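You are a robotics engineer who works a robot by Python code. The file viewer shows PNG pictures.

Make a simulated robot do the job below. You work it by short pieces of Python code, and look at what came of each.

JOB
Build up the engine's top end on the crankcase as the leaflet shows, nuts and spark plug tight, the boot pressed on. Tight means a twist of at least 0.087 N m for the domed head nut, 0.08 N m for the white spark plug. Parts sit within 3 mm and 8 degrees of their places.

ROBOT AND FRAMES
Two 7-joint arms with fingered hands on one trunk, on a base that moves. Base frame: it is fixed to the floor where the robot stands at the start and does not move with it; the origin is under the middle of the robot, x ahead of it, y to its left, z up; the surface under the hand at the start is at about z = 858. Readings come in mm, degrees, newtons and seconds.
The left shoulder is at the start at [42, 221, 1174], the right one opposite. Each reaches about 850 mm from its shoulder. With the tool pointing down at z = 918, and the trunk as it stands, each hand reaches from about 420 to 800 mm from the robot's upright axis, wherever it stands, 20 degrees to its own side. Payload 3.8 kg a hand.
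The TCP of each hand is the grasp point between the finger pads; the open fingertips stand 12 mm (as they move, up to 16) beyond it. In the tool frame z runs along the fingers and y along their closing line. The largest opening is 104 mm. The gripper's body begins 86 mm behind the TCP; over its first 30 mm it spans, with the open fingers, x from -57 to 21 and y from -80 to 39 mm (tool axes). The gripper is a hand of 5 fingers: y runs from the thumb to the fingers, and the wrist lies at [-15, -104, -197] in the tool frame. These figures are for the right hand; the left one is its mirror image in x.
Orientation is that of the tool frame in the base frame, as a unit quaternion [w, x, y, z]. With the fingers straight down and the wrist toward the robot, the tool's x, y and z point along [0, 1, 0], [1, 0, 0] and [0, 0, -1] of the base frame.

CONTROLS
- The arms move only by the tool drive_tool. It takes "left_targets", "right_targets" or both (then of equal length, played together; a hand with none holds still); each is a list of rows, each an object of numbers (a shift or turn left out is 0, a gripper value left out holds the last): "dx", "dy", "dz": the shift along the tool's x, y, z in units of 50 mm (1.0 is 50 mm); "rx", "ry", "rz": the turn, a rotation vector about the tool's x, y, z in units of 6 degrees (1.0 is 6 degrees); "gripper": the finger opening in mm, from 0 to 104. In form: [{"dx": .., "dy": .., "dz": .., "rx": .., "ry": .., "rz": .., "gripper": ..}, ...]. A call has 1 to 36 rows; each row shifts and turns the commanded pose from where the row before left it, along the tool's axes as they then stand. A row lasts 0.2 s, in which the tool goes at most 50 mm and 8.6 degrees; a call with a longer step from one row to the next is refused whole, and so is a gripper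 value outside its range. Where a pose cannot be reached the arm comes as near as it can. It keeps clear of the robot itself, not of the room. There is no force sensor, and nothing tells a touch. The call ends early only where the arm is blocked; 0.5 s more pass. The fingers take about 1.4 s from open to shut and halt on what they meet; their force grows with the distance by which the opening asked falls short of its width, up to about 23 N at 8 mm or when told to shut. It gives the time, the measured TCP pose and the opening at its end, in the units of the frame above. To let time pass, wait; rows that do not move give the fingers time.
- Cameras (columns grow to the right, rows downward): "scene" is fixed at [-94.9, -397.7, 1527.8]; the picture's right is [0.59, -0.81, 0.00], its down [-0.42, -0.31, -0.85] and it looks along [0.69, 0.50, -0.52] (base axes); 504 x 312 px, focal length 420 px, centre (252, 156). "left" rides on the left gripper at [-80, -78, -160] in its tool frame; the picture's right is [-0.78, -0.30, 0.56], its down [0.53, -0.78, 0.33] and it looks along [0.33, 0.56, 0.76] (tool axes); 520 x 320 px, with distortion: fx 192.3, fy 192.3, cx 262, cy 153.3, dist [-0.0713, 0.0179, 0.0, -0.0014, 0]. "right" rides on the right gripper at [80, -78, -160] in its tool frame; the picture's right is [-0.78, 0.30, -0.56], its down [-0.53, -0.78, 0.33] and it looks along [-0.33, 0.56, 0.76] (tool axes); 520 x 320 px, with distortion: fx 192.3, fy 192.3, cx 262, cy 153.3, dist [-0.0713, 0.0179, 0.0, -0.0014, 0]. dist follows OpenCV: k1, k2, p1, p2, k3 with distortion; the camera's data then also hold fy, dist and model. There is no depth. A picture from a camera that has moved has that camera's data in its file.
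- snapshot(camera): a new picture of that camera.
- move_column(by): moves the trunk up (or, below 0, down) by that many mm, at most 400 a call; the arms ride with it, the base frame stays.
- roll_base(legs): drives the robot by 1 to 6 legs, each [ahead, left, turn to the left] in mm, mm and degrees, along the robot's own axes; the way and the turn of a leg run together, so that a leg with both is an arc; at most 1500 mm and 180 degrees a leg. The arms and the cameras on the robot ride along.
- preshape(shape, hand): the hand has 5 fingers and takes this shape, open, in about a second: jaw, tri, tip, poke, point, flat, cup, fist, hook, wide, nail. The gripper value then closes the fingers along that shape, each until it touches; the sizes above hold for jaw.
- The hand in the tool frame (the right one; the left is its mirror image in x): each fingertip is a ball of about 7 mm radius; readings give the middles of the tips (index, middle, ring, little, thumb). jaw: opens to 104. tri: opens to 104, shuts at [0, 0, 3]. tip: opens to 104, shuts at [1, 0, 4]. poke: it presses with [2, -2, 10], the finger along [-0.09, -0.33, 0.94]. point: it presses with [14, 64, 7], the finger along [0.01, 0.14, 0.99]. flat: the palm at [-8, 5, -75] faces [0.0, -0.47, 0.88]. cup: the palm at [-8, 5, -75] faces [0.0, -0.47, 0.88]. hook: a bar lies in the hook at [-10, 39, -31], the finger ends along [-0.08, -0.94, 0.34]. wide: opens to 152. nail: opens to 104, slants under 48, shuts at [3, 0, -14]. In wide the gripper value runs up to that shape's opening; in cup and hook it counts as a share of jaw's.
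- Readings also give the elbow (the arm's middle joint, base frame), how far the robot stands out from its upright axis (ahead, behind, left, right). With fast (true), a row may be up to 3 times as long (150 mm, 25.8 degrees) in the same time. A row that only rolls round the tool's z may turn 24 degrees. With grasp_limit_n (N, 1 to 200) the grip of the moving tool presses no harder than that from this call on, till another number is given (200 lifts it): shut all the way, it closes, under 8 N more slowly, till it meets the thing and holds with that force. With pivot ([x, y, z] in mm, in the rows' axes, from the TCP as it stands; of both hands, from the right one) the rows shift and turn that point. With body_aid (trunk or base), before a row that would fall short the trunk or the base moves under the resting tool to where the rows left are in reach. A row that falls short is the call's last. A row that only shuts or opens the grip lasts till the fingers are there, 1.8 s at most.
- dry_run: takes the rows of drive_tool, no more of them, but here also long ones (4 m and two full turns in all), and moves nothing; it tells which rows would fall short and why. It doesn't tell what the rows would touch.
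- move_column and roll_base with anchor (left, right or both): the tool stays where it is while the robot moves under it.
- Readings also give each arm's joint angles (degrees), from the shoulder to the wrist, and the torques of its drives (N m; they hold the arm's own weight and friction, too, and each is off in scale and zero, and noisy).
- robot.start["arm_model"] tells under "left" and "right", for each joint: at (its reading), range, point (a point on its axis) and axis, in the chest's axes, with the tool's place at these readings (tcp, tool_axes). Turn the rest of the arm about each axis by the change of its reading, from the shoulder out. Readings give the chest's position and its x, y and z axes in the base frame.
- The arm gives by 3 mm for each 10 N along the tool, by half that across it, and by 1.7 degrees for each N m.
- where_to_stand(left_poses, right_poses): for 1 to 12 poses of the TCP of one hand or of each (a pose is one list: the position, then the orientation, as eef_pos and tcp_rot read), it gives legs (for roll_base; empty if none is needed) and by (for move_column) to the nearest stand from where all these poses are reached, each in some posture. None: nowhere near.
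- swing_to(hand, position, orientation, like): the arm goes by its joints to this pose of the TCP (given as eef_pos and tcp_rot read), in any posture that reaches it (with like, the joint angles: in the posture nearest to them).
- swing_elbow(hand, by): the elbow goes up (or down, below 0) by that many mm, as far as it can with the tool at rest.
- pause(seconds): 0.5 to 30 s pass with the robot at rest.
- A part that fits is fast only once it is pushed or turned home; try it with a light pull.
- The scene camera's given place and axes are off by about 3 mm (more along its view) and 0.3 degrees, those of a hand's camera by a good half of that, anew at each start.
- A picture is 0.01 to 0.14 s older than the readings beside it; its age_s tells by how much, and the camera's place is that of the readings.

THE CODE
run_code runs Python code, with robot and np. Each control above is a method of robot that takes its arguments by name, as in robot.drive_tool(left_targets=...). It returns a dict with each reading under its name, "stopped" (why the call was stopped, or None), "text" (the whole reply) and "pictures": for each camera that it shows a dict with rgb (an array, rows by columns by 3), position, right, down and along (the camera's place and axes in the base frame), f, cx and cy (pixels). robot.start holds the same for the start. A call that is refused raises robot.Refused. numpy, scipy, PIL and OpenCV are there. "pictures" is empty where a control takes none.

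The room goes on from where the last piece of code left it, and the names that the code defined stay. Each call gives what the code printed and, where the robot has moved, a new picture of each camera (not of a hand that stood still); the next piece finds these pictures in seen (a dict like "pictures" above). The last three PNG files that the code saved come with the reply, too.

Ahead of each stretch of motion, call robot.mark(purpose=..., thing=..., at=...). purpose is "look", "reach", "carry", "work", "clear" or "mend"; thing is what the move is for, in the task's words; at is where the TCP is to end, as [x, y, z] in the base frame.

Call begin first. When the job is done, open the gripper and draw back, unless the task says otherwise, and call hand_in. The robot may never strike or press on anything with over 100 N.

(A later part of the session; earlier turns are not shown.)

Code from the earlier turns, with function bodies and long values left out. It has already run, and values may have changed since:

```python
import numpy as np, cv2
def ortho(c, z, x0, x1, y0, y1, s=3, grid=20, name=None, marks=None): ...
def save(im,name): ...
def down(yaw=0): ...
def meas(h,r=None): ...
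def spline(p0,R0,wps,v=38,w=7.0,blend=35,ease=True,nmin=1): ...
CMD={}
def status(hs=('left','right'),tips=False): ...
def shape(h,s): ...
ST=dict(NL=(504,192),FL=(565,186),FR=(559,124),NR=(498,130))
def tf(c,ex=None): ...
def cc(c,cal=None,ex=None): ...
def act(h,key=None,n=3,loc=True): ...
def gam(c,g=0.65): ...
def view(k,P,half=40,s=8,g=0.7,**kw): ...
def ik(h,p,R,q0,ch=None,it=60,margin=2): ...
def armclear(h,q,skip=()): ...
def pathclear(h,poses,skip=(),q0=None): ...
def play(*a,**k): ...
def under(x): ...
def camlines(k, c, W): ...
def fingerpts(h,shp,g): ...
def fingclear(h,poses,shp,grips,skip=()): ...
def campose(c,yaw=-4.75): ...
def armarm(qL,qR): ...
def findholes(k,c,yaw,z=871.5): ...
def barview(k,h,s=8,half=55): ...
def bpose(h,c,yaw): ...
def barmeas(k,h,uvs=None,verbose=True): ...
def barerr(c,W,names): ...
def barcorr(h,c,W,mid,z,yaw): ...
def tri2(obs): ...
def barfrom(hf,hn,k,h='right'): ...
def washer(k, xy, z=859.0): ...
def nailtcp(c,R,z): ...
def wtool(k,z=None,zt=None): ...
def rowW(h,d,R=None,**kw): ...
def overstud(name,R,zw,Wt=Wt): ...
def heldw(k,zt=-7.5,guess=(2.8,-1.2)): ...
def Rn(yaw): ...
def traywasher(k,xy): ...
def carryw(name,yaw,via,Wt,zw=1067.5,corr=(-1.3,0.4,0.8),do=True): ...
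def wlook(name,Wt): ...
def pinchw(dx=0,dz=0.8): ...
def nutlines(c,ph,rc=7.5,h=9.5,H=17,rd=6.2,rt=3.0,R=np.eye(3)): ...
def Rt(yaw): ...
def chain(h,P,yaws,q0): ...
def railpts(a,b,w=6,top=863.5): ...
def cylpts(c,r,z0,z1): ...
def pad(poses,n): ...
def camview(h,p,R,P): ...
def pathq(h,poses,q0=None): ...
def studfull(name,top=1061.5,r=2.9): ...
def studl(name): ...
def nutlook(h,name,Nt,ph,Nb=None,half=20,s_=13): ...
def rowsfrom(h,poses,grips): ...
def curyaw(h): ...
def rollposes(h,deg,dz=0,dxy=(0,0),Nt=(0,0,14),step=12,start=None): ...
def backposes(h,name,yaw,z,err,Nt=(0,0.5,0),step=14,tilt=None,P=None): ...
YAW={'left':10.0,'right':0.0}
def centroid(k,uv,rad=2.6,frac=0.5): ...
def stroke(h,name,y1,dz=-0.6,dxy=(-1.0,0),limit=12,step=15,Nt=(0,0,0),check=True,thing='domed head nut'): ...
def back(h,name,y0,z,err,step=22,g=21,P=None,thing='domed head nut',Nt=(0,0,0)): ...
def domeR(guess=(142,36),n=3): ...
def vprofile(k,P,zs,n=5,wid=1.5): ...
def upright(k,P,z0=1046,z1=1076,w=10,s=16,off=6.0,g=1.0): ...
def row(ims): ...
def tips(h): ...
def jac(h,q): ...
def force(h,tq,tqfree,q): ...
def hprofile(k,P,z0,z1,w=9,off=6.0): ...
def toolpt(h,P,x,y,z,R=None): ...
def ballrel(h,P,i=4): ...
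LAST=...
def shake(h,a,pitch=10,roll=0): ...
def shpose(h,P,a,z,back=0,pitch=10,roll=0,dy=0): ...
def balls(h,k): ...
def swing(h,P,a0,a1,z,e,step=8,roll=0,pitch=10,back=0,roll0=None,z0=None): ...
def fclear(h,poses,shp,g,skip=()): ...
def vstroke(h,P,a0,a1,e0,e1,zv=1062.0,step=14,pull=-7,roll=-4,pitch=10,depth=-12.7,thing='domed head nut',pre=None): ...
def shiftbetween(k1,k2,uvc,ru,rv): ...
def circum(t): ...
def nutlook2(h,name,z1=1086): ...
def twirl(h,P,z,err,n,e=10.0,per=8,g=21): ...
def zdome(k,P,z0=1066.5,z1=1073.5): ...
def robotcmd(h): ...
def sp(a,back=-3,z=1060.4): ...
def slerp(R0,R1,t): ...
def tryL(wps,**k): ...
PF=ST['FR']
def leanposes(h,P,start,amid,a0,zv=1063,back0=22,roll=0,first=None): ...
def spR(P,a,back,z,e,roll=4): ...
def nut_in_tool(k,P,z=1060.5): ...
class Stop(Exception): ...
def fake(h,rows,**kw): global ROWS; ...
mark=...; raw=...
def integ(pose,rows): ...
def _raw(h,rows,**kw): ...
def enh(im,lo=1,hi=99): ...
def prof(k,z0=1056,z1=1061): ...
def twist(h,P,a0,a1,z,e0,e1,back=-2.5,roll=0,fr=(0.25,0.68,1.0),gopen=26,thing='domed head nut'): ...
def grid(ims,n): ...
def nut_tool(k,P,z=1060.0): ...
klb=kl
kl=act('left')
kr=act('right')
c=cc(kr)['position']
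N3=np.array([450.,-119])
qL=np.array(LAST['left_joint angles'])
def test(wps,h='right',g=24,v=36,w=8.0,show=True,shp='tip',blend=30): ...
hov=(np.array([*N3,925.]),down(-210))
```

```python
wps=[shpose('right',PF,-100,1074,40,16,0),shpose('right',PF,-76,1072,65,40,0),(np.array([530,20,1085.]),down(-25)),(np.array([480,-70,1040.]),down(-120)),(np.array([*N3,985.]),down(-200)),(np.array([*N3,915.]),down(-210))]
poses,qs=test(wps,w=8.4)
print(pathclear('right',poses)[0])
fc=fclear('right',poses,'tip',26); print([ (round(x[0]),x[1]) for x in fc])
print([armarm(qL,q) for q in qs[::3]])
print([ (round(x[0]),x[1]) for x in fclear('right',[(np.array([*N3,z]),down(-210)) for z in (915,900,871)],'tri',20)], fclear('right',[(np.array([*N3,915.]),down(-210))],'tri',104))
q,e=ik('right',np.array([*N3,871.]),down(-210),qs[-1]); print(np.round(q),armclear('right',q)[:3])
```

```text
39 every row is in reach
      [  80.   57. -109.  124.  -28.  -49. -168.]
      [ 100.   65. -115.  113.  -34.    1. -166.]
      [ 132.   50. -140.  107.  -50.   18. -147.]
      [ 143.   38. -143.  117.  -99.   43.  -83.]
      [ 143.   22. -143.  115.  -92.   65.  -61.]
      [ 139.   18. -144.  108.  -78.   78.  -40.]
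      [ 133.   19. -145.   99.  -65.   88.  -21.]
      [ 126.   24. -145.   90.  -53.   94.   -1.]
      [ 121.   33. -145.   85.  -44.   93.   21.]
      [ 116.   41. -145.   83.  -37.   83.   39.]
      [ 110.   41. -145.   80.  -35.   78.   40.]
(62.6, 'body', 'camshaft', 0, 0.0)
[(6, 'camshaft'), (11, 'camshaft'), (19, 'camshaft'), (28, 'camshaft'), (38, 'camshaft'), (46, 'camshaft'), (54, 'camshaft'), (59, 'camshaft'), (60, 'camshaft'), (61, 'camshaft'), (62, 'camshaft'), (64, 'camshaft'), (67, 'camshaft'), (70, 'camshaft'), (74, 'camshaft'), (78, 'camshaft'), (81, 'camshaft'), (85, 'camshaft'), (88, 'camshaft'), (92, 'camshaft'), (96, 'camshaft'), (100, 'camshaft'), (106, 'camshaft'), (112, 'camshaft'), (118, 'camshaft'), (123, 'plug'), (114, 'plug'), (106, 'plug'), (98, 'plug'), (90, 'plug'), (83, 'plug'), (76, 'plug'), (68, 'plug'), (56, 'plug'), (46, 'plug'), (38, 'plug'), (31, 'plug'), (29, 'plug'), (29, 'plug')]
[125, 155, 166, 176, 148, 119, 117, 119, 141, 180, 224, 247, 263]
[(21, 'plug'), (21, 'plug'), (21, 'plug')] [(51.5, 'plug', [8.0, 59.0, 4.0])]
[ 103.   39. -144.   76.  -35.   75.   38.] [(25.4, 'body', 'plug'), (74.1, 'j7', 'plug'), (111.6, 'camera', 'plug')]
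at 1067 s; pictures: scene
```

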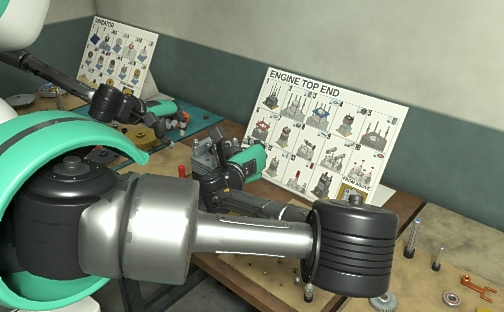

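```python
poses=spline(*CMD['right'],wps,v=36,w=10,blend=30)
rows=rowsfrom('right',poses,[26]*len(poses))
d=robot.dry_run(right_targets=rows); print(len(rows),d['text'][:100])
assert d['text'].startswith('every')
mark('reach','domed head nut',poses[-1][0])
r=raw('right',rows,fast=True)
status()
if not r['stopped']:
    shape('right','tri')
    kr=act('right',loc=False)
    save(ortho(gam(kr,0.7),858,410,490,-170,-80,s=7,grid=10),'a.png')
kl=act('left')
save(row([upright(k,PF,1050,1074,s=22,w=8,g=0.9) for k in ('L597',kl)]),'b.png')
```

```text
33 every row is in reach
right fingertips at the last pose, as now bent (base frame): [[433.0, -111.0, 
left pos [ 531.3  285.  1028.1] err [ 1.3 -1.   0.1] rot err [-0.16 -0.04 -0.03] grip 26.2 tip q [ 102.   53. -115.  130.   22.  -70.   98.]
right pos [ 451.6 -120.4  915.8] err [ 1.6 -1.4  0.8] rot err [-0.34  0.6   0.41] grip 26.4 tip q [  98.   49. -124.   80.  -50.   85.   48.]
t 1074.0 stopped None
right pos [ 451.7 -120.4  916.2] err [ 1.7 -1.4  1.2] rot err [-0.39  0.44  0.41] grip 96.0 tri q [  98.   49. -124.   80.  -50.   85.   48.]
   tips [[8.1, 59.0, 2.5], [-10.4, 52.7, 5.6], [-25.1, -7.2, -55.2], [-35.7, -8.8, -62.2], [-0.4, -58.4, 2.5]]
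t 1074.9 stopped None
   R629 tool [ 451.7 -120.4  916.2] - cmd [ 1.7 -1.4  1.2] rot [-0.45  0.56  0.51]
L630 n 48 ex [-0.24  0.84 -0.48  0.07 -0.03 -0.02] sd [0.15 0.16 0.39] med 0.11
   L630 tool [ 530.96  285.94 1027.42] - cmd [ 0.96 -0.06 -0.58] rot [0.15 0.1  0.11]
at 1077 s; pictures: scene, right, a.png, b.png
```

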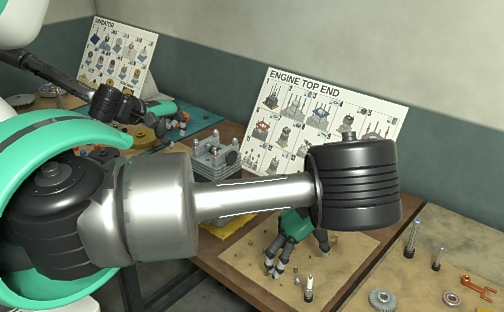

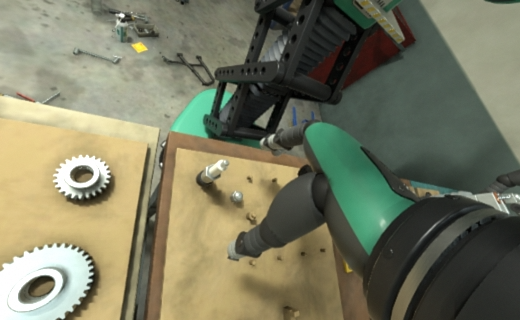

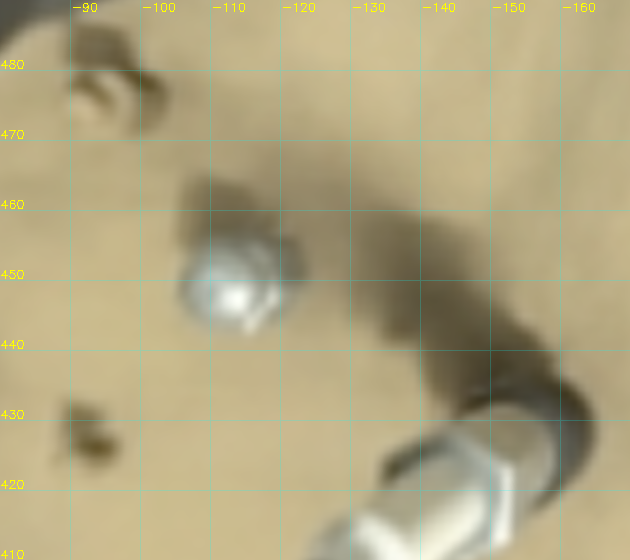

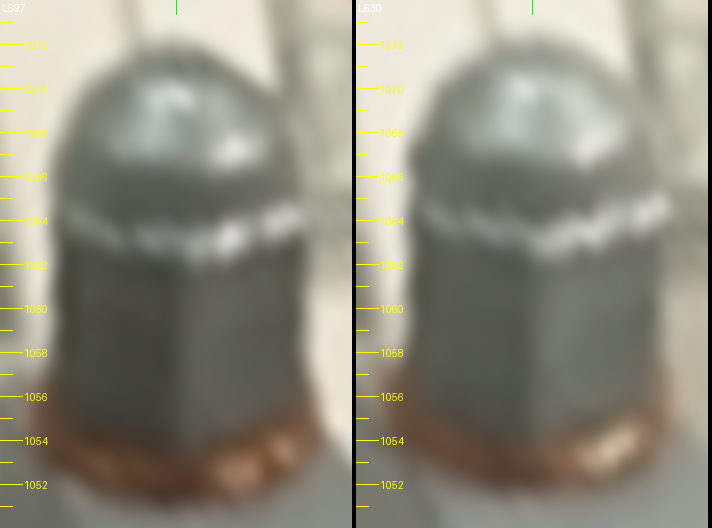

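```python
ims=[]
for c in [(451.0,-117.0),(450.5,-116.5)]:
    ims.append(view(kr,np.array([*c,866.]),half=14,s=15,lines=nutlines(np.array([*c,858.]),0,6.7,9.7,15.5)))
ims.append(view(kr,np.array([*c,866.]),half=14,s=15))
save(row(ims),'a.png')
kplug=act('right',n=8,loc=False)
save(view(kplug,np.array([427.5,-156,900.]),half=26,s=14,g=0.9),'b.png')
```

```text
R631 tool [ 451.7 -120.4  916.2] - cmd [ 1.7 -1.4  1.2] rot [-0.45  0.56  0.52]
at 1082 s; pictures: a.png, b.png
```

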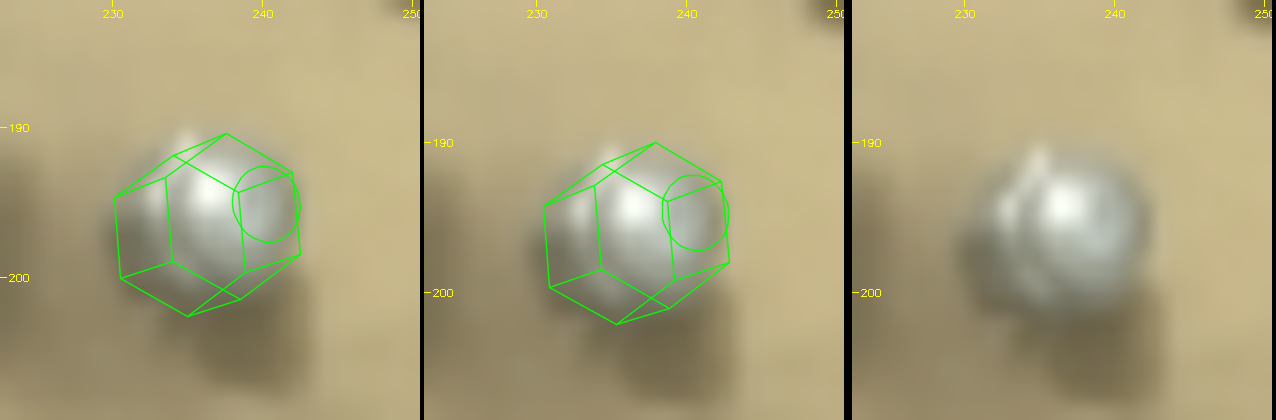

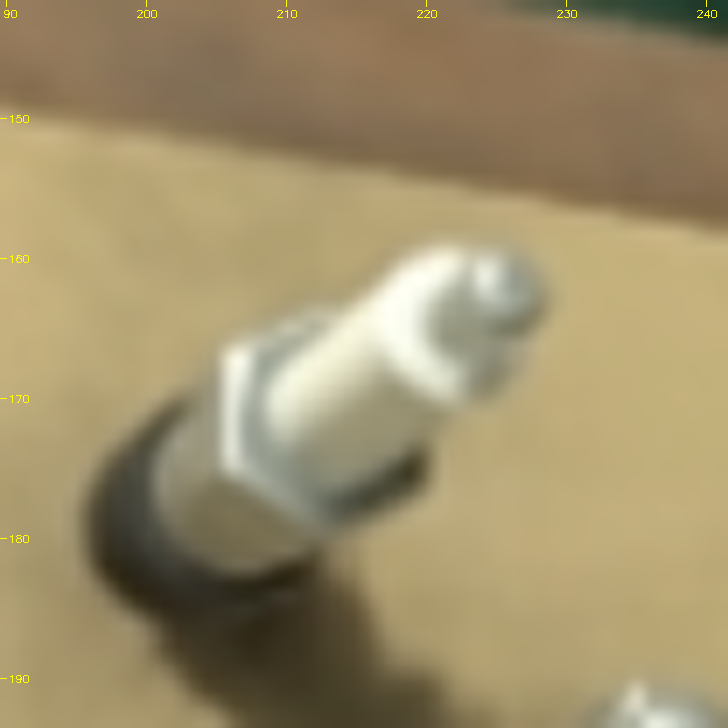

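```python
N3=np.array([451.1,-117.5])
p0,R0=CMD['right']; err=np.array([1.3,-1.0,0.6])
tgt=np.array([*N3,870.7])-err
zs=[912,906,898,889,880,874,tgt[2]]
gs=[70,50,32,20,20,20,20]
poses=[(np.array([*(p0[:2]+(tgt[:2]-p0[:2])*min(1,(i+1)/3)),z]),R0) for i,z in enumerate(zs)]
mark('reach','domed head nut',tgt+err)
r=play({'right':poses},{'right':gs})
tips('right')
kr=act('right',loc=False)
save(view(kr,np.array([*N3,866.]),half=35,s=8),'a.png')
print(nut_tool(kr,N3,864))
```

```text
right pos [ 450.6 -118.2  872.1] err [ 0.8 -1.7  2. ] rot err [-0.39  0.44  0.41] grip 22.0 tri q [  92.   46. -124.   75.  -50.   82.   45.]
t 1084.5 stopped None
   R632 tool [ 450.6 -118.2  872.1] - cmd [ 0.8 -1.7  2. ] rot [-0.52  0.45  0.49]
[-1.  -0.1  8.1]
at 1084 s; pictures: scene, right, a.png
```

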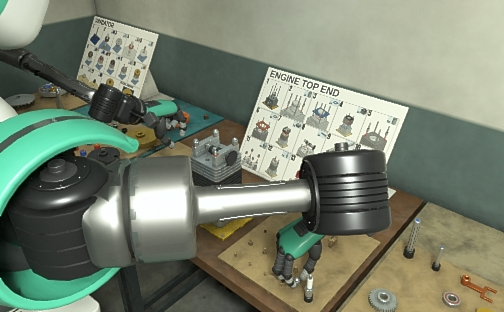

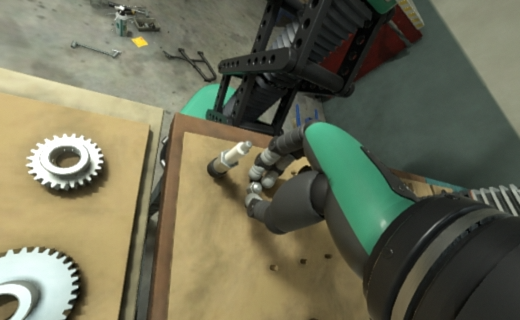

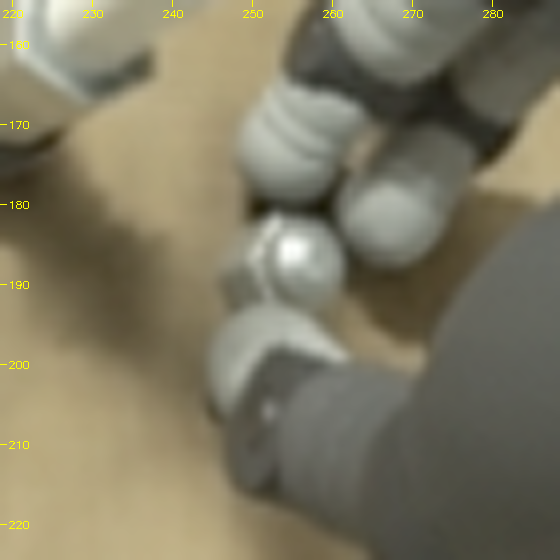

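```python
print(LAST['right_fingertips'])
p0,R0=CMD['right']
mark('reach','domed head nut',meas('right')[0])
r=play({'right':[(p0,R0)]*4},{'right':[0]*4},grasp_limit_n=5)
print(LAST['right_fingertips'])
poses=[(p0+np.array([0,0,z]),R0) for z in (6,14,26)]
mark('carry','domed head nut',poses[-1][0])
r=play({'right':poses},{'right':[0]*3})
print(LAST['right_fingertips'],circum(LAST['right_fingertips']))
kr=act('right',loc=False)
p,R=meas('right')
save(row([view(kr,p+R[:,2]*6,half=25,s=9),view('R576',tf(cc('R576'))[0]+tf(cc('R576'))[1][:,2]*6,half=25,s=9)]),'a.png')
PN=ST['NR']
q=np.array(LAST['right_joint angles'])
for y in list(range(-210,70,20)):
    q,e=ik('right',np.array([PN[0],PN[1],1067.]),down(y),q)
    print('yaw',y,np.round(q),round(float(e),2),armarm(qL,q))
q=np.array(LAST['right_joint angles'])
for y in list(range(-210,-400,-20)):
    q,e=ik('right',np.array([PN[0],PN[1],1067.]),down(y),q)
    print('yaw',y,np.round(q),round(float(e),2),armarm(qL,q))
```

```text
[[7.3, 15.8, 3.5], [-8.7, 15.8, 2.8], [-24.1, -7.1, -55.6], [-35.9, -7.7, -62.3], [0.2, -14.4, 1.9]]
right pos [ 450.6 -118.3  872.3] err [ 0.8 -1.8  2.2] rot err [-0.39  0.44  0.41] grip 4.8 tri q [  92.   46. -124.   75.  -50.   82.   45.]
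t 1086.1 stopped None
[[8.7, 10.2, 3.7], [-8.9, 8.3, 4.1], [-25.0, -7.3, -61.0], [-35.9, -6.9, -66.3], [-0.7, -10.9, 2.6]]
right pos [ 450.7 -119.3  899.4] err [ 0.9 -2.8  3.3] rot err [-0.43  0.28  0.67] grip 5.0 tri q [  96.   48. -124.   78.  -50.   84.   47.]
t 1087.2 stopped None
[[8.7, 8.4, 3.5], [-8.9, 8.3, 4.1], [-25.0, -6.1, -62.1], [-37.1, -6.7, -66.8], [0.6, -10.7, 2.9]] [-0.06  0.85]
   R633 tool [ 450.7 -119.3  899.4] - cmd [ 0.9 -2.8  3.3] rot [-0.58  0.52  0.52]
yaw -210 [ 105.   18. -111.   67.  -36.   90.   72.] 0.0 54
yaw -190 [ 104.   11. -110.   60.  -40.  102.   56.] 0.0 50
yaw -170 [ 104.    5. -111.   56.  -47.  110.   39.] 0.0 47
yaw -150 [ 110.   -1. -122.   57.  -45.  110.   19.] 0.0 47
yaw -130 [ 113.   -2. -122.   63.  -53.  110.    4.] 0.0 49
yaw -110 [ 116.   -1. -122.   71.  -62.  107.  -10.] 0.0 47
yaw -90 [ 119.    1. -121.   82.  -71.  101.  -22.] 0.0 35
yaw -70 [ 122.    4. -121.   92.  -80.   95.  -34.] 0.0 26
yaw -50 [ 125.    9. -121.  102.  -89.   87.  -46.] 0.0 24
yaw -30 [ 127.   16. -122.  111.  -99.   77.  -59.] 0.0 30
yaw -10 [ 128.   23. -123.  117. -107.   66.  -74.] 0.0 40
yaw 10 [ 128.   30. -125.  119. -110.   54.  -93.] 0.0 37
yaw 30 [ 128.   35. -127.  119. -105.   41. -118.] 0.0 48
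yaw 50 [ 125.   39. -126.  114.  -86.   33. -157.] 0.0 74
yaw -210 [ 105.   18. -111.   67.  -36.   90.   72.] 0.0 54
yaw -230 [ 108.   25. -112.   77.  -35.   77.   89.] 0.0 60
yaw -250 [ 112.   32. -116.   87.  -36.   61.  106.] 0.0 67
yaw -270 [ 118.   36. -122.   98.  -40.   45.  126.] 0.0 72
yaw -290 [ 129.   34. -134.  107.  -46.   29.  152.] 0.0 77
yaw -310 [ 141.   24. -145.  111.  -41.   17.  170.] 0.09 83
yaw -330 [ 144.   19. -145.  109.  -26.   15.  170.] 0.42 58
yaw -350 [ 148.   11. -145.  119.   79.  -31.   96.] 0.0 37
yaw -370 [ 147.    5. -141.  117.   88.  -44.  111.] 0.0 40
yaw -390 [ 146.   -0. -139.  110.  100.  -55.  121.] 0.0 30
at 1087 s; pictures: scene, right, a.png
```

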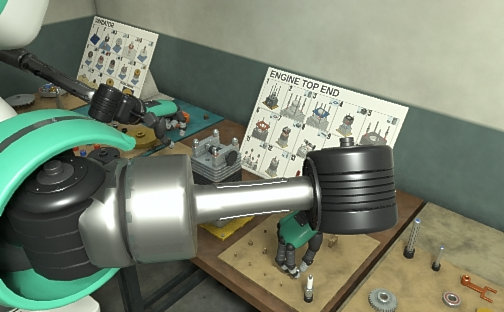

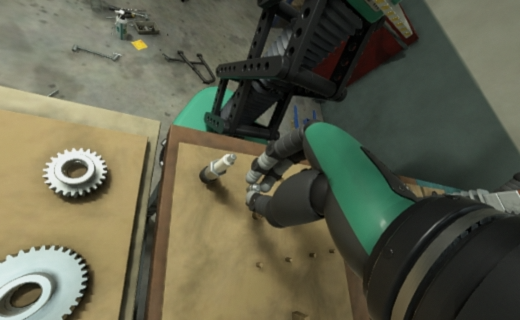

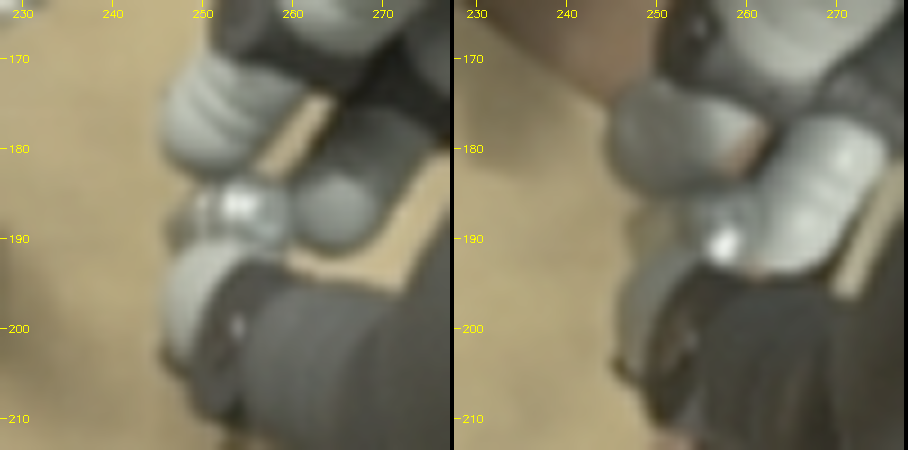

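```python
y0=-130
wps=[(np.array([455,-105,1000.]),down(-195)),(np.array([480,30,1112.]),down(-150)),(np.array([PN[0],PN[1]-5,1102.]),down(y0)),(np.array([PN[0],PN[1],1083.]),down(y0))]
poses,qs=test(wps,g=0,v=34,w=7)
print(pathclear('right',poses)[0],[ (round(x[0]),x[1]) for x in fclear('right',poses,'tri',5)],[armarm(qL,q) for q in qs[::2]])
mark('carry','domed head nut',poses[-1][0])
r=play({'right':poses},{'right':[0]*len(poses)})
YAW['right']=y0
out=nutlook2('right','NR')
```

```text
15 every row is in reach
      [  97.   48. -123.   79.  -50.   85.   47.]
      [ 108.   43. -120.   84.  -51.  101.   41.]
      [ 112.   27. -114.   80.  -53.  112.   29.]
      [ 116.    3. -120.   66.  -52.  113.    7.]
      [ 113.   -2. -120.   63.  -54.  112.    4.]
(65.3, 'body', 'plug', 0, 0.0) [(23, 'plug'), (26, 'plug'), (44, 'plug'), (69, 'plug'), (96, 'plug'), (121, 'plug'), (113, 'camshaft'), (105, 'camshaft'), (101, 'camshaft'), (86, 'camshaft'), (69, 'camshaft'), (49, 'camshaft'), (32, 'sNR'), (20, 'sNR'), (11, 'sNR')] [277, 247, 213, 174, 141, 109, 68, 51]
right pos [ 494.8  128.7 1082.1] err [-1.57  0.19 -0.9 ] rot err [-0.62 -0.02  0.38] grip 4.2 tri q [ 112.   -1. -118.   63.  -56.  113.    5.]
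t 1090.7 stopped None
R634 n 9 ex [ 2.16 -0.97  0.41 -0.06 -0.05  0.07] sd [0.36 0.39 0.32] med 0.25
   R634 tool [ 496.96  127.73 1082.51] - cmd [ 0.59 -0.78 -0.49] rot [-0.69 -0.04  0.35]
L635 n 45 ex [-0.17  1.05 -0.62  0.02 -0.02 -0.06] sd [0.14 0.17 0.38] med 0.12
   L635 tool [ 531.13  285.95 1027.28] - cmd [ 1.13 -0.05 -0.72] rot [0.1  0.13 0.06]
circ [-0.1  1.4] nut [ 496.   126.5 1069.2] off [-0.4 -2. ] [[8.7, 8.4, 3.5], [-8.9, 8.3, 4.1]] [0.6, -10.7, 2.9]
at 1091 s; pictures: scene, right, a.png
```

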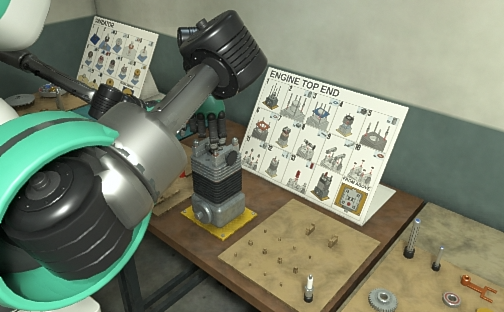

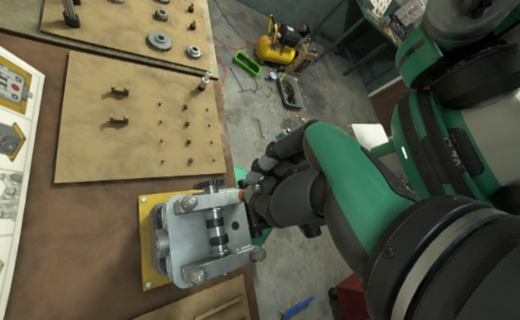

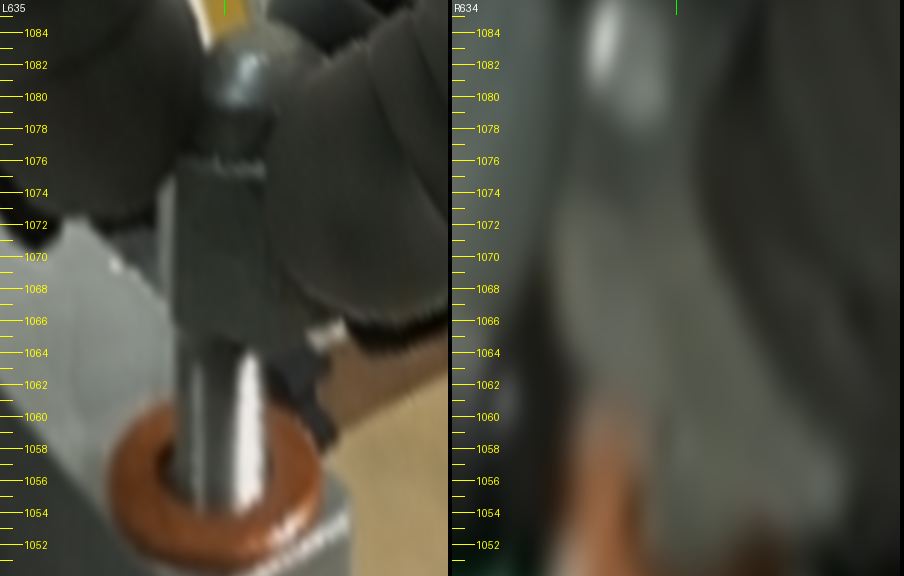

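```python
p0,R0=CMD['right']
c=np.array([0.7,1.9,0])
poses=[(p0+c+np.array([0,0,z]),R0) for z in (-0.3,-3.5,-6.5)]
mark('carry','domed head nut',poses[-1][0])
r=play({'right':poses},{'right':[0]*3})
out=nutlook2('right','NR',z1=1080)
```

```text
right pos [ 496.4  129.7 1075.3] err [-0.67 -0.71 -1.2 ] rot err [-0.47  0.05  0.38] grip 4.5 tri q [ 112.   -1. -118.   63.  -56.  113.    5.]
t 1091.8 stopped None
R636 n 9 ex [ 1.53  0.29  1.25 -0.01 -0.03  0.04] sd [0.34 0.37 0.28] med 0.22
   R636 tool [ 497.93  129.99 1076.55] - cmd [ 0.85 -0.42  0.05] rot [-0.7  -0.01  0.3 ]
L637 n 44 ex [-0.26  1.05 -0.45  0.04 -0.01 -0.06] sd [0.15 0.17 0.39] med 0.11
   L637 tool [ 531.04  286.25 1027.45] - cmd [ 1.04  0.25 -0.55] rot [0.1  0.13 0.07]
circ [-0.2  1.5] nut [ 496.8  128.8 1063.3] off [0.4 0.3] [[8.7, 8.4, 3.5], [-9.1, 8.4, 4.6]] [0.6, -10.7, 2.9]
at 1092 s; pictures: scene, right, a.png
```

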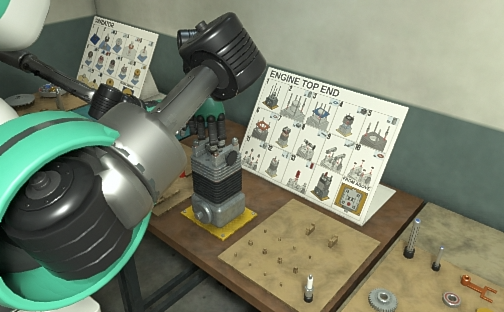

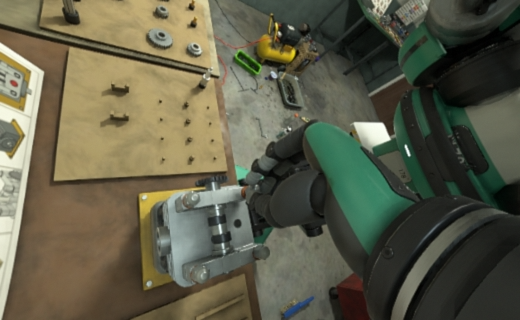

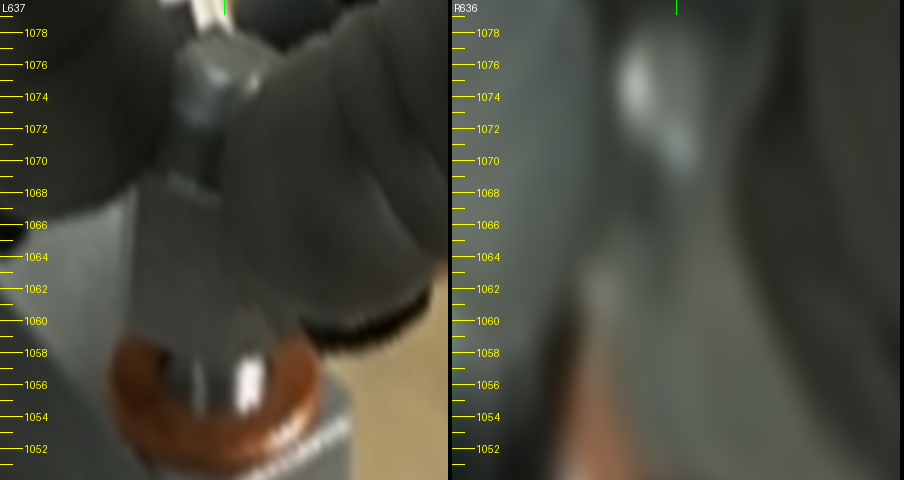

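```python
pp=rollposes('right',-140,dz=-2.2,dxy=(-0.8,0.5),Nt=(0,1.4,14),step=12)
rows=rowsfrom('right',pp,[0]*len(pp))
d=robot.dry_run(right_targets=rows); print(d['text'][:60]); assert d['text'].startswith('every')
mark('work','domed head nut',pp[-1][0])
r=raw('right',rows,grasp_limit_n=6)
YAW['right']=-270
status()
out=nutlook2('right','NR',z1=1080)
```

```text
every row is in reach
right fingertips at the last pose, as 
left pos [ 531.7  285.  1028. ] err [ 1.7 -1.   0. ] rot err [-0.16 -0.04 -0.03] grip 26.2 tip q [ 102.   53. -115.  130.   22.  -70.   98.]
right pos [ 495.7  128.2 1075.1] err [ 0.33 -0.24  0.8 ] rot err [-0.11  0.57  0.11] grip 3.9 tri q [ 125.   33. -129.   98.  -30.   44.  121.]
t 1094.8 stopped None
R638 n 22 ex [ 0.53 -0.95 -0.19  0.    0.04  0.05] sd [0.35 0.31 0.36] med 0.16
   R638 tool [ 496.23  127.25 1074.91] - cmd [ 0.86 -1.19  0.61] rot [ 0.01  0.82 -0.01]
L639 n 40 ex [-0.39  1.13 -0.68  0.01  0.05 -0.08] sd [0.15 0.19 0.39] med 0.13
   L639 tool [ 531.31  286.13 1027.32] - cmd [ 1.31  0.13 -0.68] rot [0.08 0.18 0.05]
circ [-1.5  2.1] nut [ 497.5  129.3 1061.6] off [1.1 0.8] [[8.1, 6.2, 3.3], [-8.8, 9.2, 3.6]] [0.0, -9.1, 2.9]
at 1095 s; pictures: scene, right, a.png
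```

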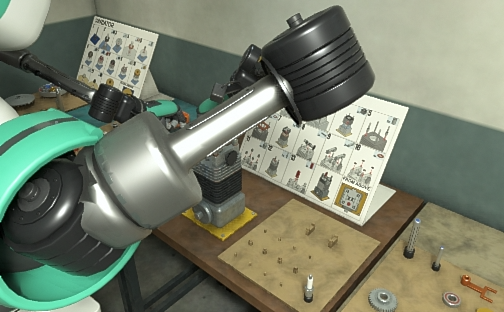

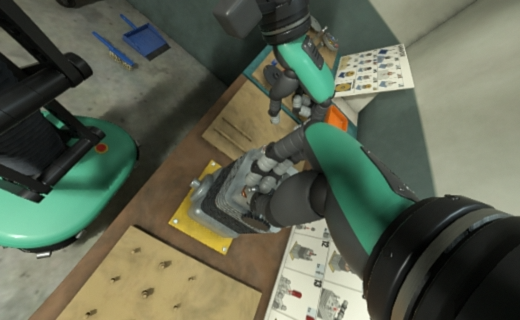

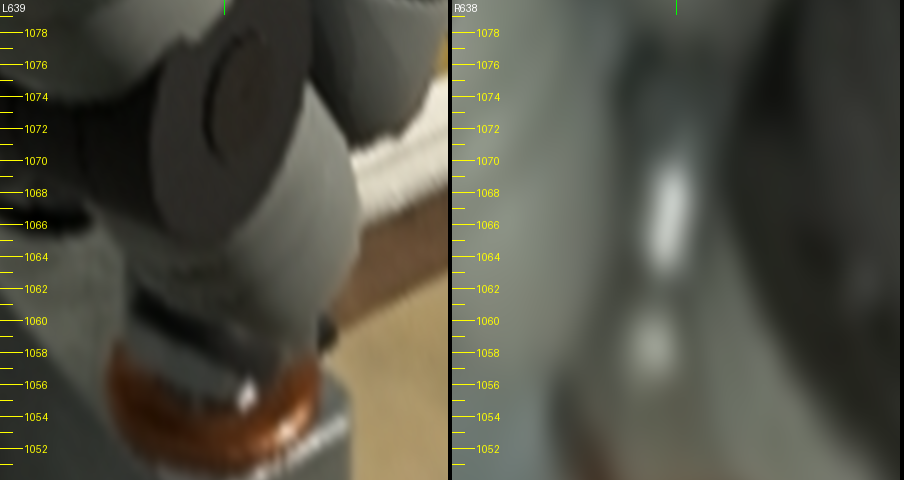

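```python
eN=np.array([1.5,-0.5,-1.8])
bp=backposes('right','NR',38,1067.0,eN,step=23)
d=robot.dry_run(right_targets=rowsfrom('right',bp,[21]*len(bp))); print(len(bp),d['text'][:60]); assert d['text'].startswith('every')
r=back('right','NR',38,1067.0,eN,step=23)
kl=act('left'); kr=act('right')
save(row([upright(kl,PN,1046,1080,g=0.7),upright('R572',ST['NL'],1046,1080,g=0.7)]),'a.png')
print(LAST['right_fingertips'],YAW)
```

```text
15 every row is in reach
right fingertips at the last pose, as 
back [ 494.6  129.4 1066.8] err [-0.3  0.4 -0.2] q [ 123.   40. -122.  118. -102.   41. -133.] t 1099.7
L640 n 44 ex [-0.31  0.92 -0.3   0.06 -0.   -0.03] sd [0.16 0.16 0.39] med 0.12
   L640 tool [ 530.79  286.12 1027.6 ] - cmd [ 0.79  0.12 -0.4 ] rot [0.13 0.13 0.11]
R641 n 33 ex [-0.92 -0.44 -0.06 -0.04  0.11  0.  ] sd [0.23 0.22 0.33] med 0.12
   R641 tool [ 493.68  128.96 1066.74] - cmd [-1.19 -0.05 -0.26] rot [-0.    0.16  0.38]
[[9.2, 16.3, 3.9], [-8.5, 17.4, 4.2], [-25.5, -7.6, -56.5], [-36.4, -8.0, -62.1], [0.0, -18.4, 3.1]] {'left': -48, 'right': 38}
at 1100 s; pictures: scene, right, a.png
```

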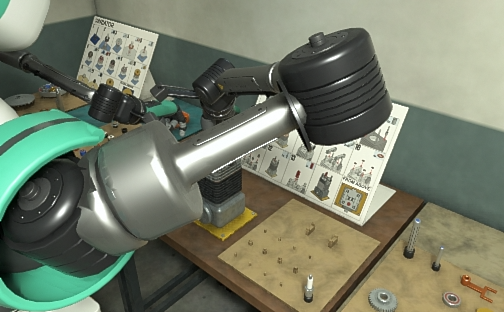

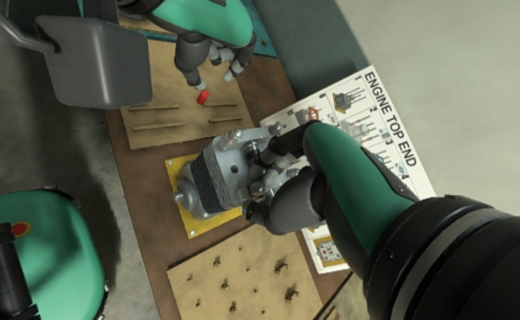

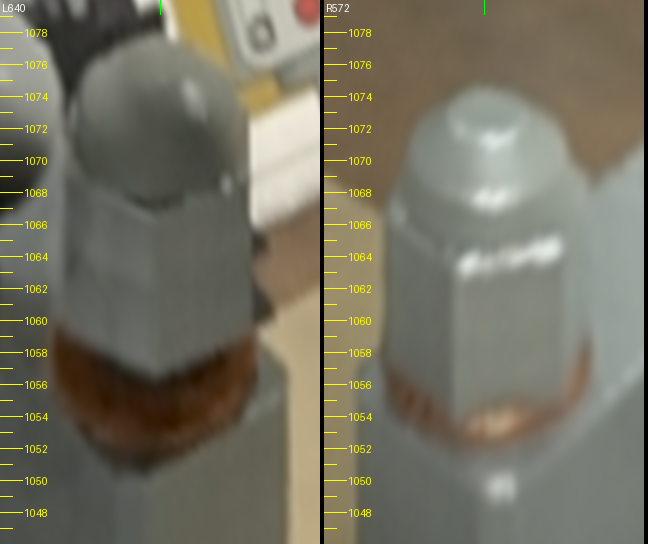

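```python
def eNR(y): 
    return np.array([np.interp(y,[-270,-130,38],v) for v in ([0.8,0.7,-0.6],[-1.0,-0.6,-0.2],[0.4,-0.2,-0.6])])
def rollrows(h,P,y0,y1,z,ef,step,g,R_of=down):
    n=int(np.ceil(abs(y1-y0)/step))+1
    w=np.ones(n); w[0]=w[-1]=0.5; f=np.cumsum(w)/w.sum()
    return [(np.array([P[0],P[1],z])-ef(y0+(y1-y0)*t),R_of(y0+(y1-y0)*t)) for t in f]
def stroke2(h,P,y1,z,ef,limit=9,step=17,thing='domed head nut',gopen=21):
    y0=YAW[h]
    st=(np.array([P[0],P[1],z])-ef(y0),down(y0))
    pre=[st] if np.linalg.norm(st[0]-CMD[h][0])>0.7 else []
    pp=rollrows(h,P,y0,y1,z,ef,step,0)
    poses=pre+[st,st]+pp
    rows=rowsfrom(h,poses,[gopen]*len(pre)+[0]*(len(pp)+2))
    d=robot.dry_run(**{h+'_targets':rows}); assert d['text'].startswith('every'),d['text'][:300]
    mark('work',thing,[P[0],P[1],z])
    r=raw(h,rows,grasp_limit_n=limit); YAW[h]=y1
    f=LAST[h+'_fingertips']; print('stroke',np.round(meas(h)[0]-CMD[h][0],1),f[0],f[1],f[4],LAST['time_s'])
    return r
def back2(h,P,y0,z,ef,step=23,thing='domed head nut',gopen=21):
    y1=YAW[h]
    pp=rollrows(h,P,y1,y0,z,ef,step,gopen)
    rows=[{'gripper':float(gopen)}]+rowsfrom(h,pp,[gopen]*len(pp))
    mark('reach',thing,[P[0],P[1],z])
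    r=raw(h,rows); YAW[h]=y0
    print('back',np.round(meas(h)[0]-CMD[h][0],1),LAST['time_s'])
    return r
ks=[kl]
for i in range(2):
    r=stroke2('right',PN,-270,1066.3,eNR,limit=9)
    if r['stopped']: break
    r=back2('right',PN,38,1066.0,eNR)
    if r['stopped']: break
    ks.append(act('left')); kr=act('right')
save(row([upright(k,PN,1046,1080,g=0.7) for k in ks]),'a.png')
```

```text
stroke [-0.2 -0.6  0.1] [9.1, 5.4, 4.5] [-9.1, 8.2, 2.8] [-1.8, -10.3, 3.2] 1105.0
back [ 0.1 -0.5  2.2] 1109.5
L642 n 44 ex [-0.24  0.76 -0.48  0.07 -0.03 -0.03] sd [0.15 0.16 0.39] med 0.13
   L642 tool [ 531.06  285.96 1027.22] - cmd [ 1.06 -0.04 -0.78] rot [0.13 0.12 0.1 ]
R643 n 35 ex [-0.69 -0.43 -1.03 -0.02  0.1   0.07] sd [0.2  0.2  0.28] med 0.13
   R643 tool [ 496.41  127.77 1067.77] - cmd [-0.57 -0.94  1.17] rot [-0.54  0.16  0.64]
stroke [ 3.1 -3.1  0.6] [9.2, 9.4, 3.9] [-8.8, 4.8, 2.9] [-1.0, -9.4, 1.6] 1115.1
back [-1.1 -1.4  0.6] 1119.5
L644 n 44 ex [-0.19  1.06 -0.57  0.07 -0.02 -0.02] sd [0.15 0.16 0.39] med 0.14
   L644 tool [ 530.91  285.76 1027.43] - cmd [ 0.91 -0.24 -0.57] rot [0.16 0.1  0.1 ]
R645 n 33 ex [ 0.82  0.06  0.61 -0.03  0.07 -0.03] sd [0.21 0.2  0.29] med 0.12
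   R645 tool [ 496.72  127.36 1067.81] - cmd [-0.25 -1.36  1.21] rot [-0.4  -0.1   0.64]
at 1120 s; pictures: scene, right, a.png
```

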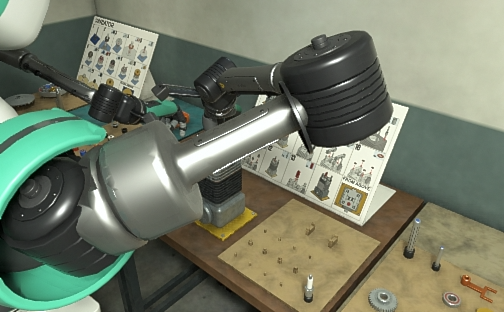

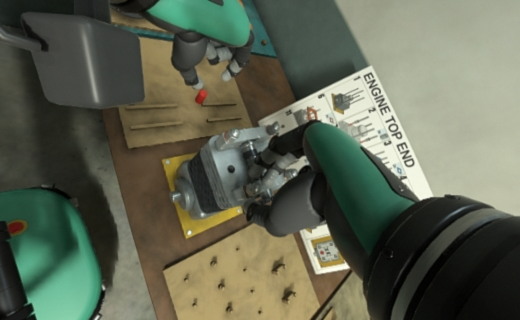

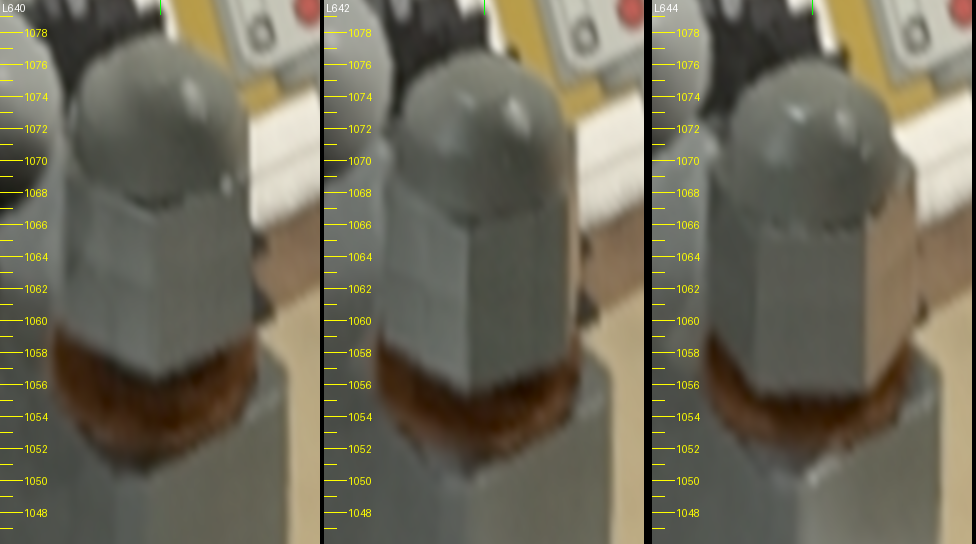

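```python
def eNR(y): 
    return np.array([np.interp(y,[-270,-130,38],v) for v in ([1.2,0.7,-0.5],[-1.4,-0.7,-0.9],[0.4,-0.2,0.6])])
r=stroke2('right',PN,-270,1065.8,eNR,limit=9)
if not r['stopped']:
    r=back2('right',PN,38,1065.8,eNR)
    ks.append(act('left')); kr=act('right')
save(row([upright(k,PN,1046,1080,g=0.7) for k in ks[-3:]]+[upright('R572',ST['NL'],1046,1080,g=0.7)]),'a.png')
```

```text
stroke [ 0.5 -2.2  0.9] [8.8, 6.3, 4.1] [-8.9, 7.1, 3.9] [-0.2, -11.9, 3.1] 1125.2
back [-1.2 -1.5  0.1] 1129.6
L646 n 44 ex [-0.21  1.04 -0.57  0.06  0.   -0.02] sd [0.16 0.16 0.39] med 0.13
   L646 tool [ 530.99  285.94 1027.43] - cmd [ 0.99 -0.06 -0.57] rot [0.12 0.15 0.11]
R647 n 35 ex [ 0.91 -0.41  0.58 -0.    0.02 -0.08] sd [0.2  0.2  0.29] med 0.13
   R647 tool [ 496.61  127.49 1065.88] - cmd [-0.26 -1.92  0.68] rot [-0.46 -0.2   0.62]
at 1130 s; pictures: scene, a.png
```

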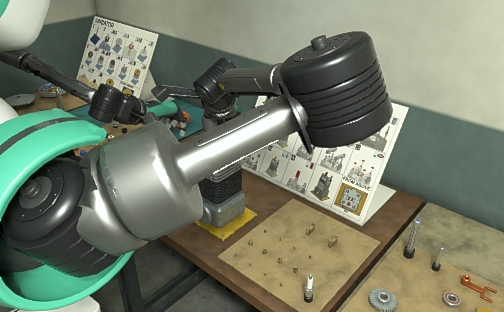

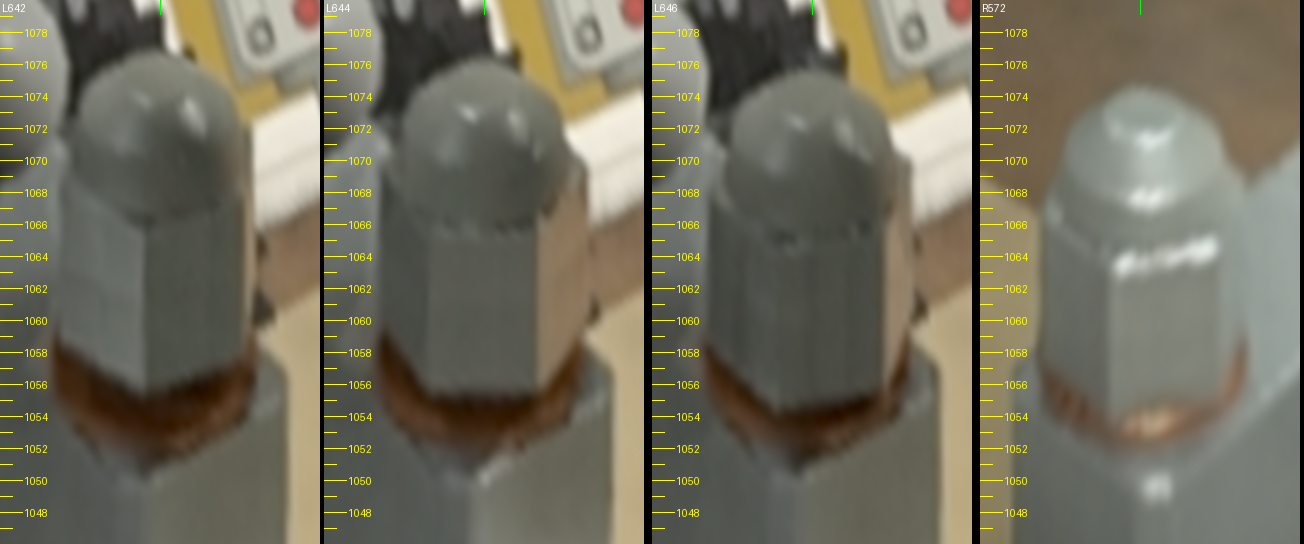

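```python
def eNR(y): 
    return np.array([np.interp(y,[-270,-130,38],v) for v in ([1.0,0.7,-0.4],[-1.8,-0.8,-1.6],[0.6,-0.2,0.7])])
r=stroke2('right',PN,-270,1065.8,eNR,limit=10.5)
if not r['stopped']:
    r=back2('right',PN,38,1065.8,eNR)
    ks.append(act('left')); kr=act('right')
save(row([upright(k,PN,1046,1080,g=0.7) for k in ks[-3:]]+[upright('R572',ST['NL'],1046,1080,g=0.7)]),'a.png')
```

```text
stroke [ 1.6 -1.8 -0.6] [9.4, 7.6, 2.6] [-9.5, 6.5, 2.7] [0.5, -9.8, 2.5] 1135.6
back [0.1 1.  1.6] 1140.1
L648 n 44 ex [ 0.86  0.73  0.33  0.06 -0.05 -0.03] sd [0.15 0.16 0.39] med 0.13
   L648 tool [ 530.96  285.93 1027.23] - cmd [ 0.96 -0.07 -0.77] rot [0.13 0.09 0.09]
R649 n 33 ex [ 0.14 -1.57  0.34 -0.    0.06  0.01] sd [0.23 0.22 0.34] med 0.16
   R649 tool [ 497.04  129.53 1067.04] - cmd [ 0.27 -0.58  1.94] rot [-0.28  0.38  0.51]
at 1140 s; pictures: scene, right, a.png
```

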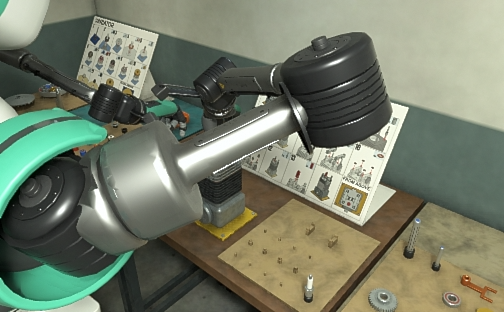

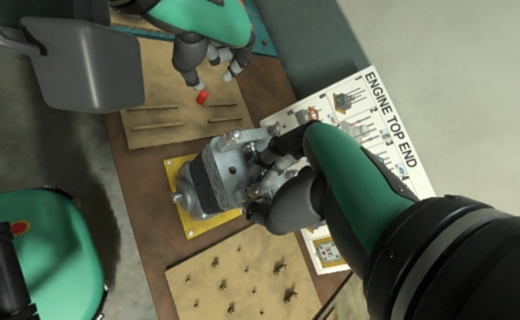

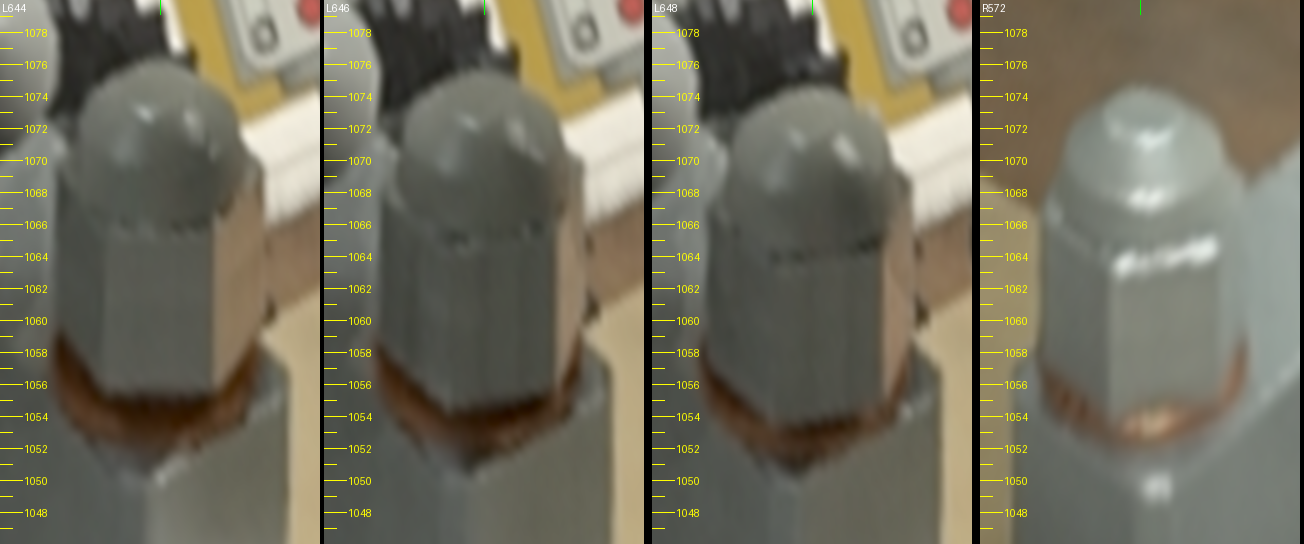

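```python
def eNR(y): 
    return np.array([np.interp(y,[-270,-130,38],v) for v in ([1.2,0.7,0.0],[-1.8,-0.8,-1.0],[0.3,-0.2,1.2])])
r=stroke2('right',PN,-270,1065.6,eNR,limit=10.5)
status()
# plan: continue clockwise into the level pose (normal wrist posture)
p0,R0=CMD['right']
for pit,aa in [(60,-30),(45,-50),(45,-70)]:
    print(pit,aa,np.round(shpose('right',PN,aa,1085,20,pit,0)[0]))
print(np.round(shpose('right',PN,0,1085,20,90,0)[1],2), np.round(down(-270),2))
```

```text
stroke [-0.3 -2.6  0.6] [8.0, -0.2, 2.6] [-10.1, 8.0, 5.1] [4.1, -6.1, 2.4] 1145.6
left pos [ 529.8  284.7 1026.7] err [-0.2 -1.3 -1.3] rot err [-0.16 -0.04 -0.03] grip 26.1 tip q [ 102.   53. -115.  130.   23.  -70.   98.]
right pos [ 494.9  127.7 1065.9] err [-0.27 -2.61  0.6 ] rot err [-0.69  0.34  0.46] grip 0.0 tri q [ 122.   34. -126.   98.  -36.   45.  124.]
t 1145.6 stopped None
60 -30 [ 506.  123. 1105.]
45 -50 [ 507.  116. 1101.]
45 -70 [ 502.  113. 1101.]
[[-1.  0. -0.]
 [ 0.  1.  0.]
 [ 0.  0. -1.]] [[-1. -0.  0.]
 [-0.  1.  0.]
 [ 0.  0. -1.]]
at 1146 s; pictures: scene, right
```

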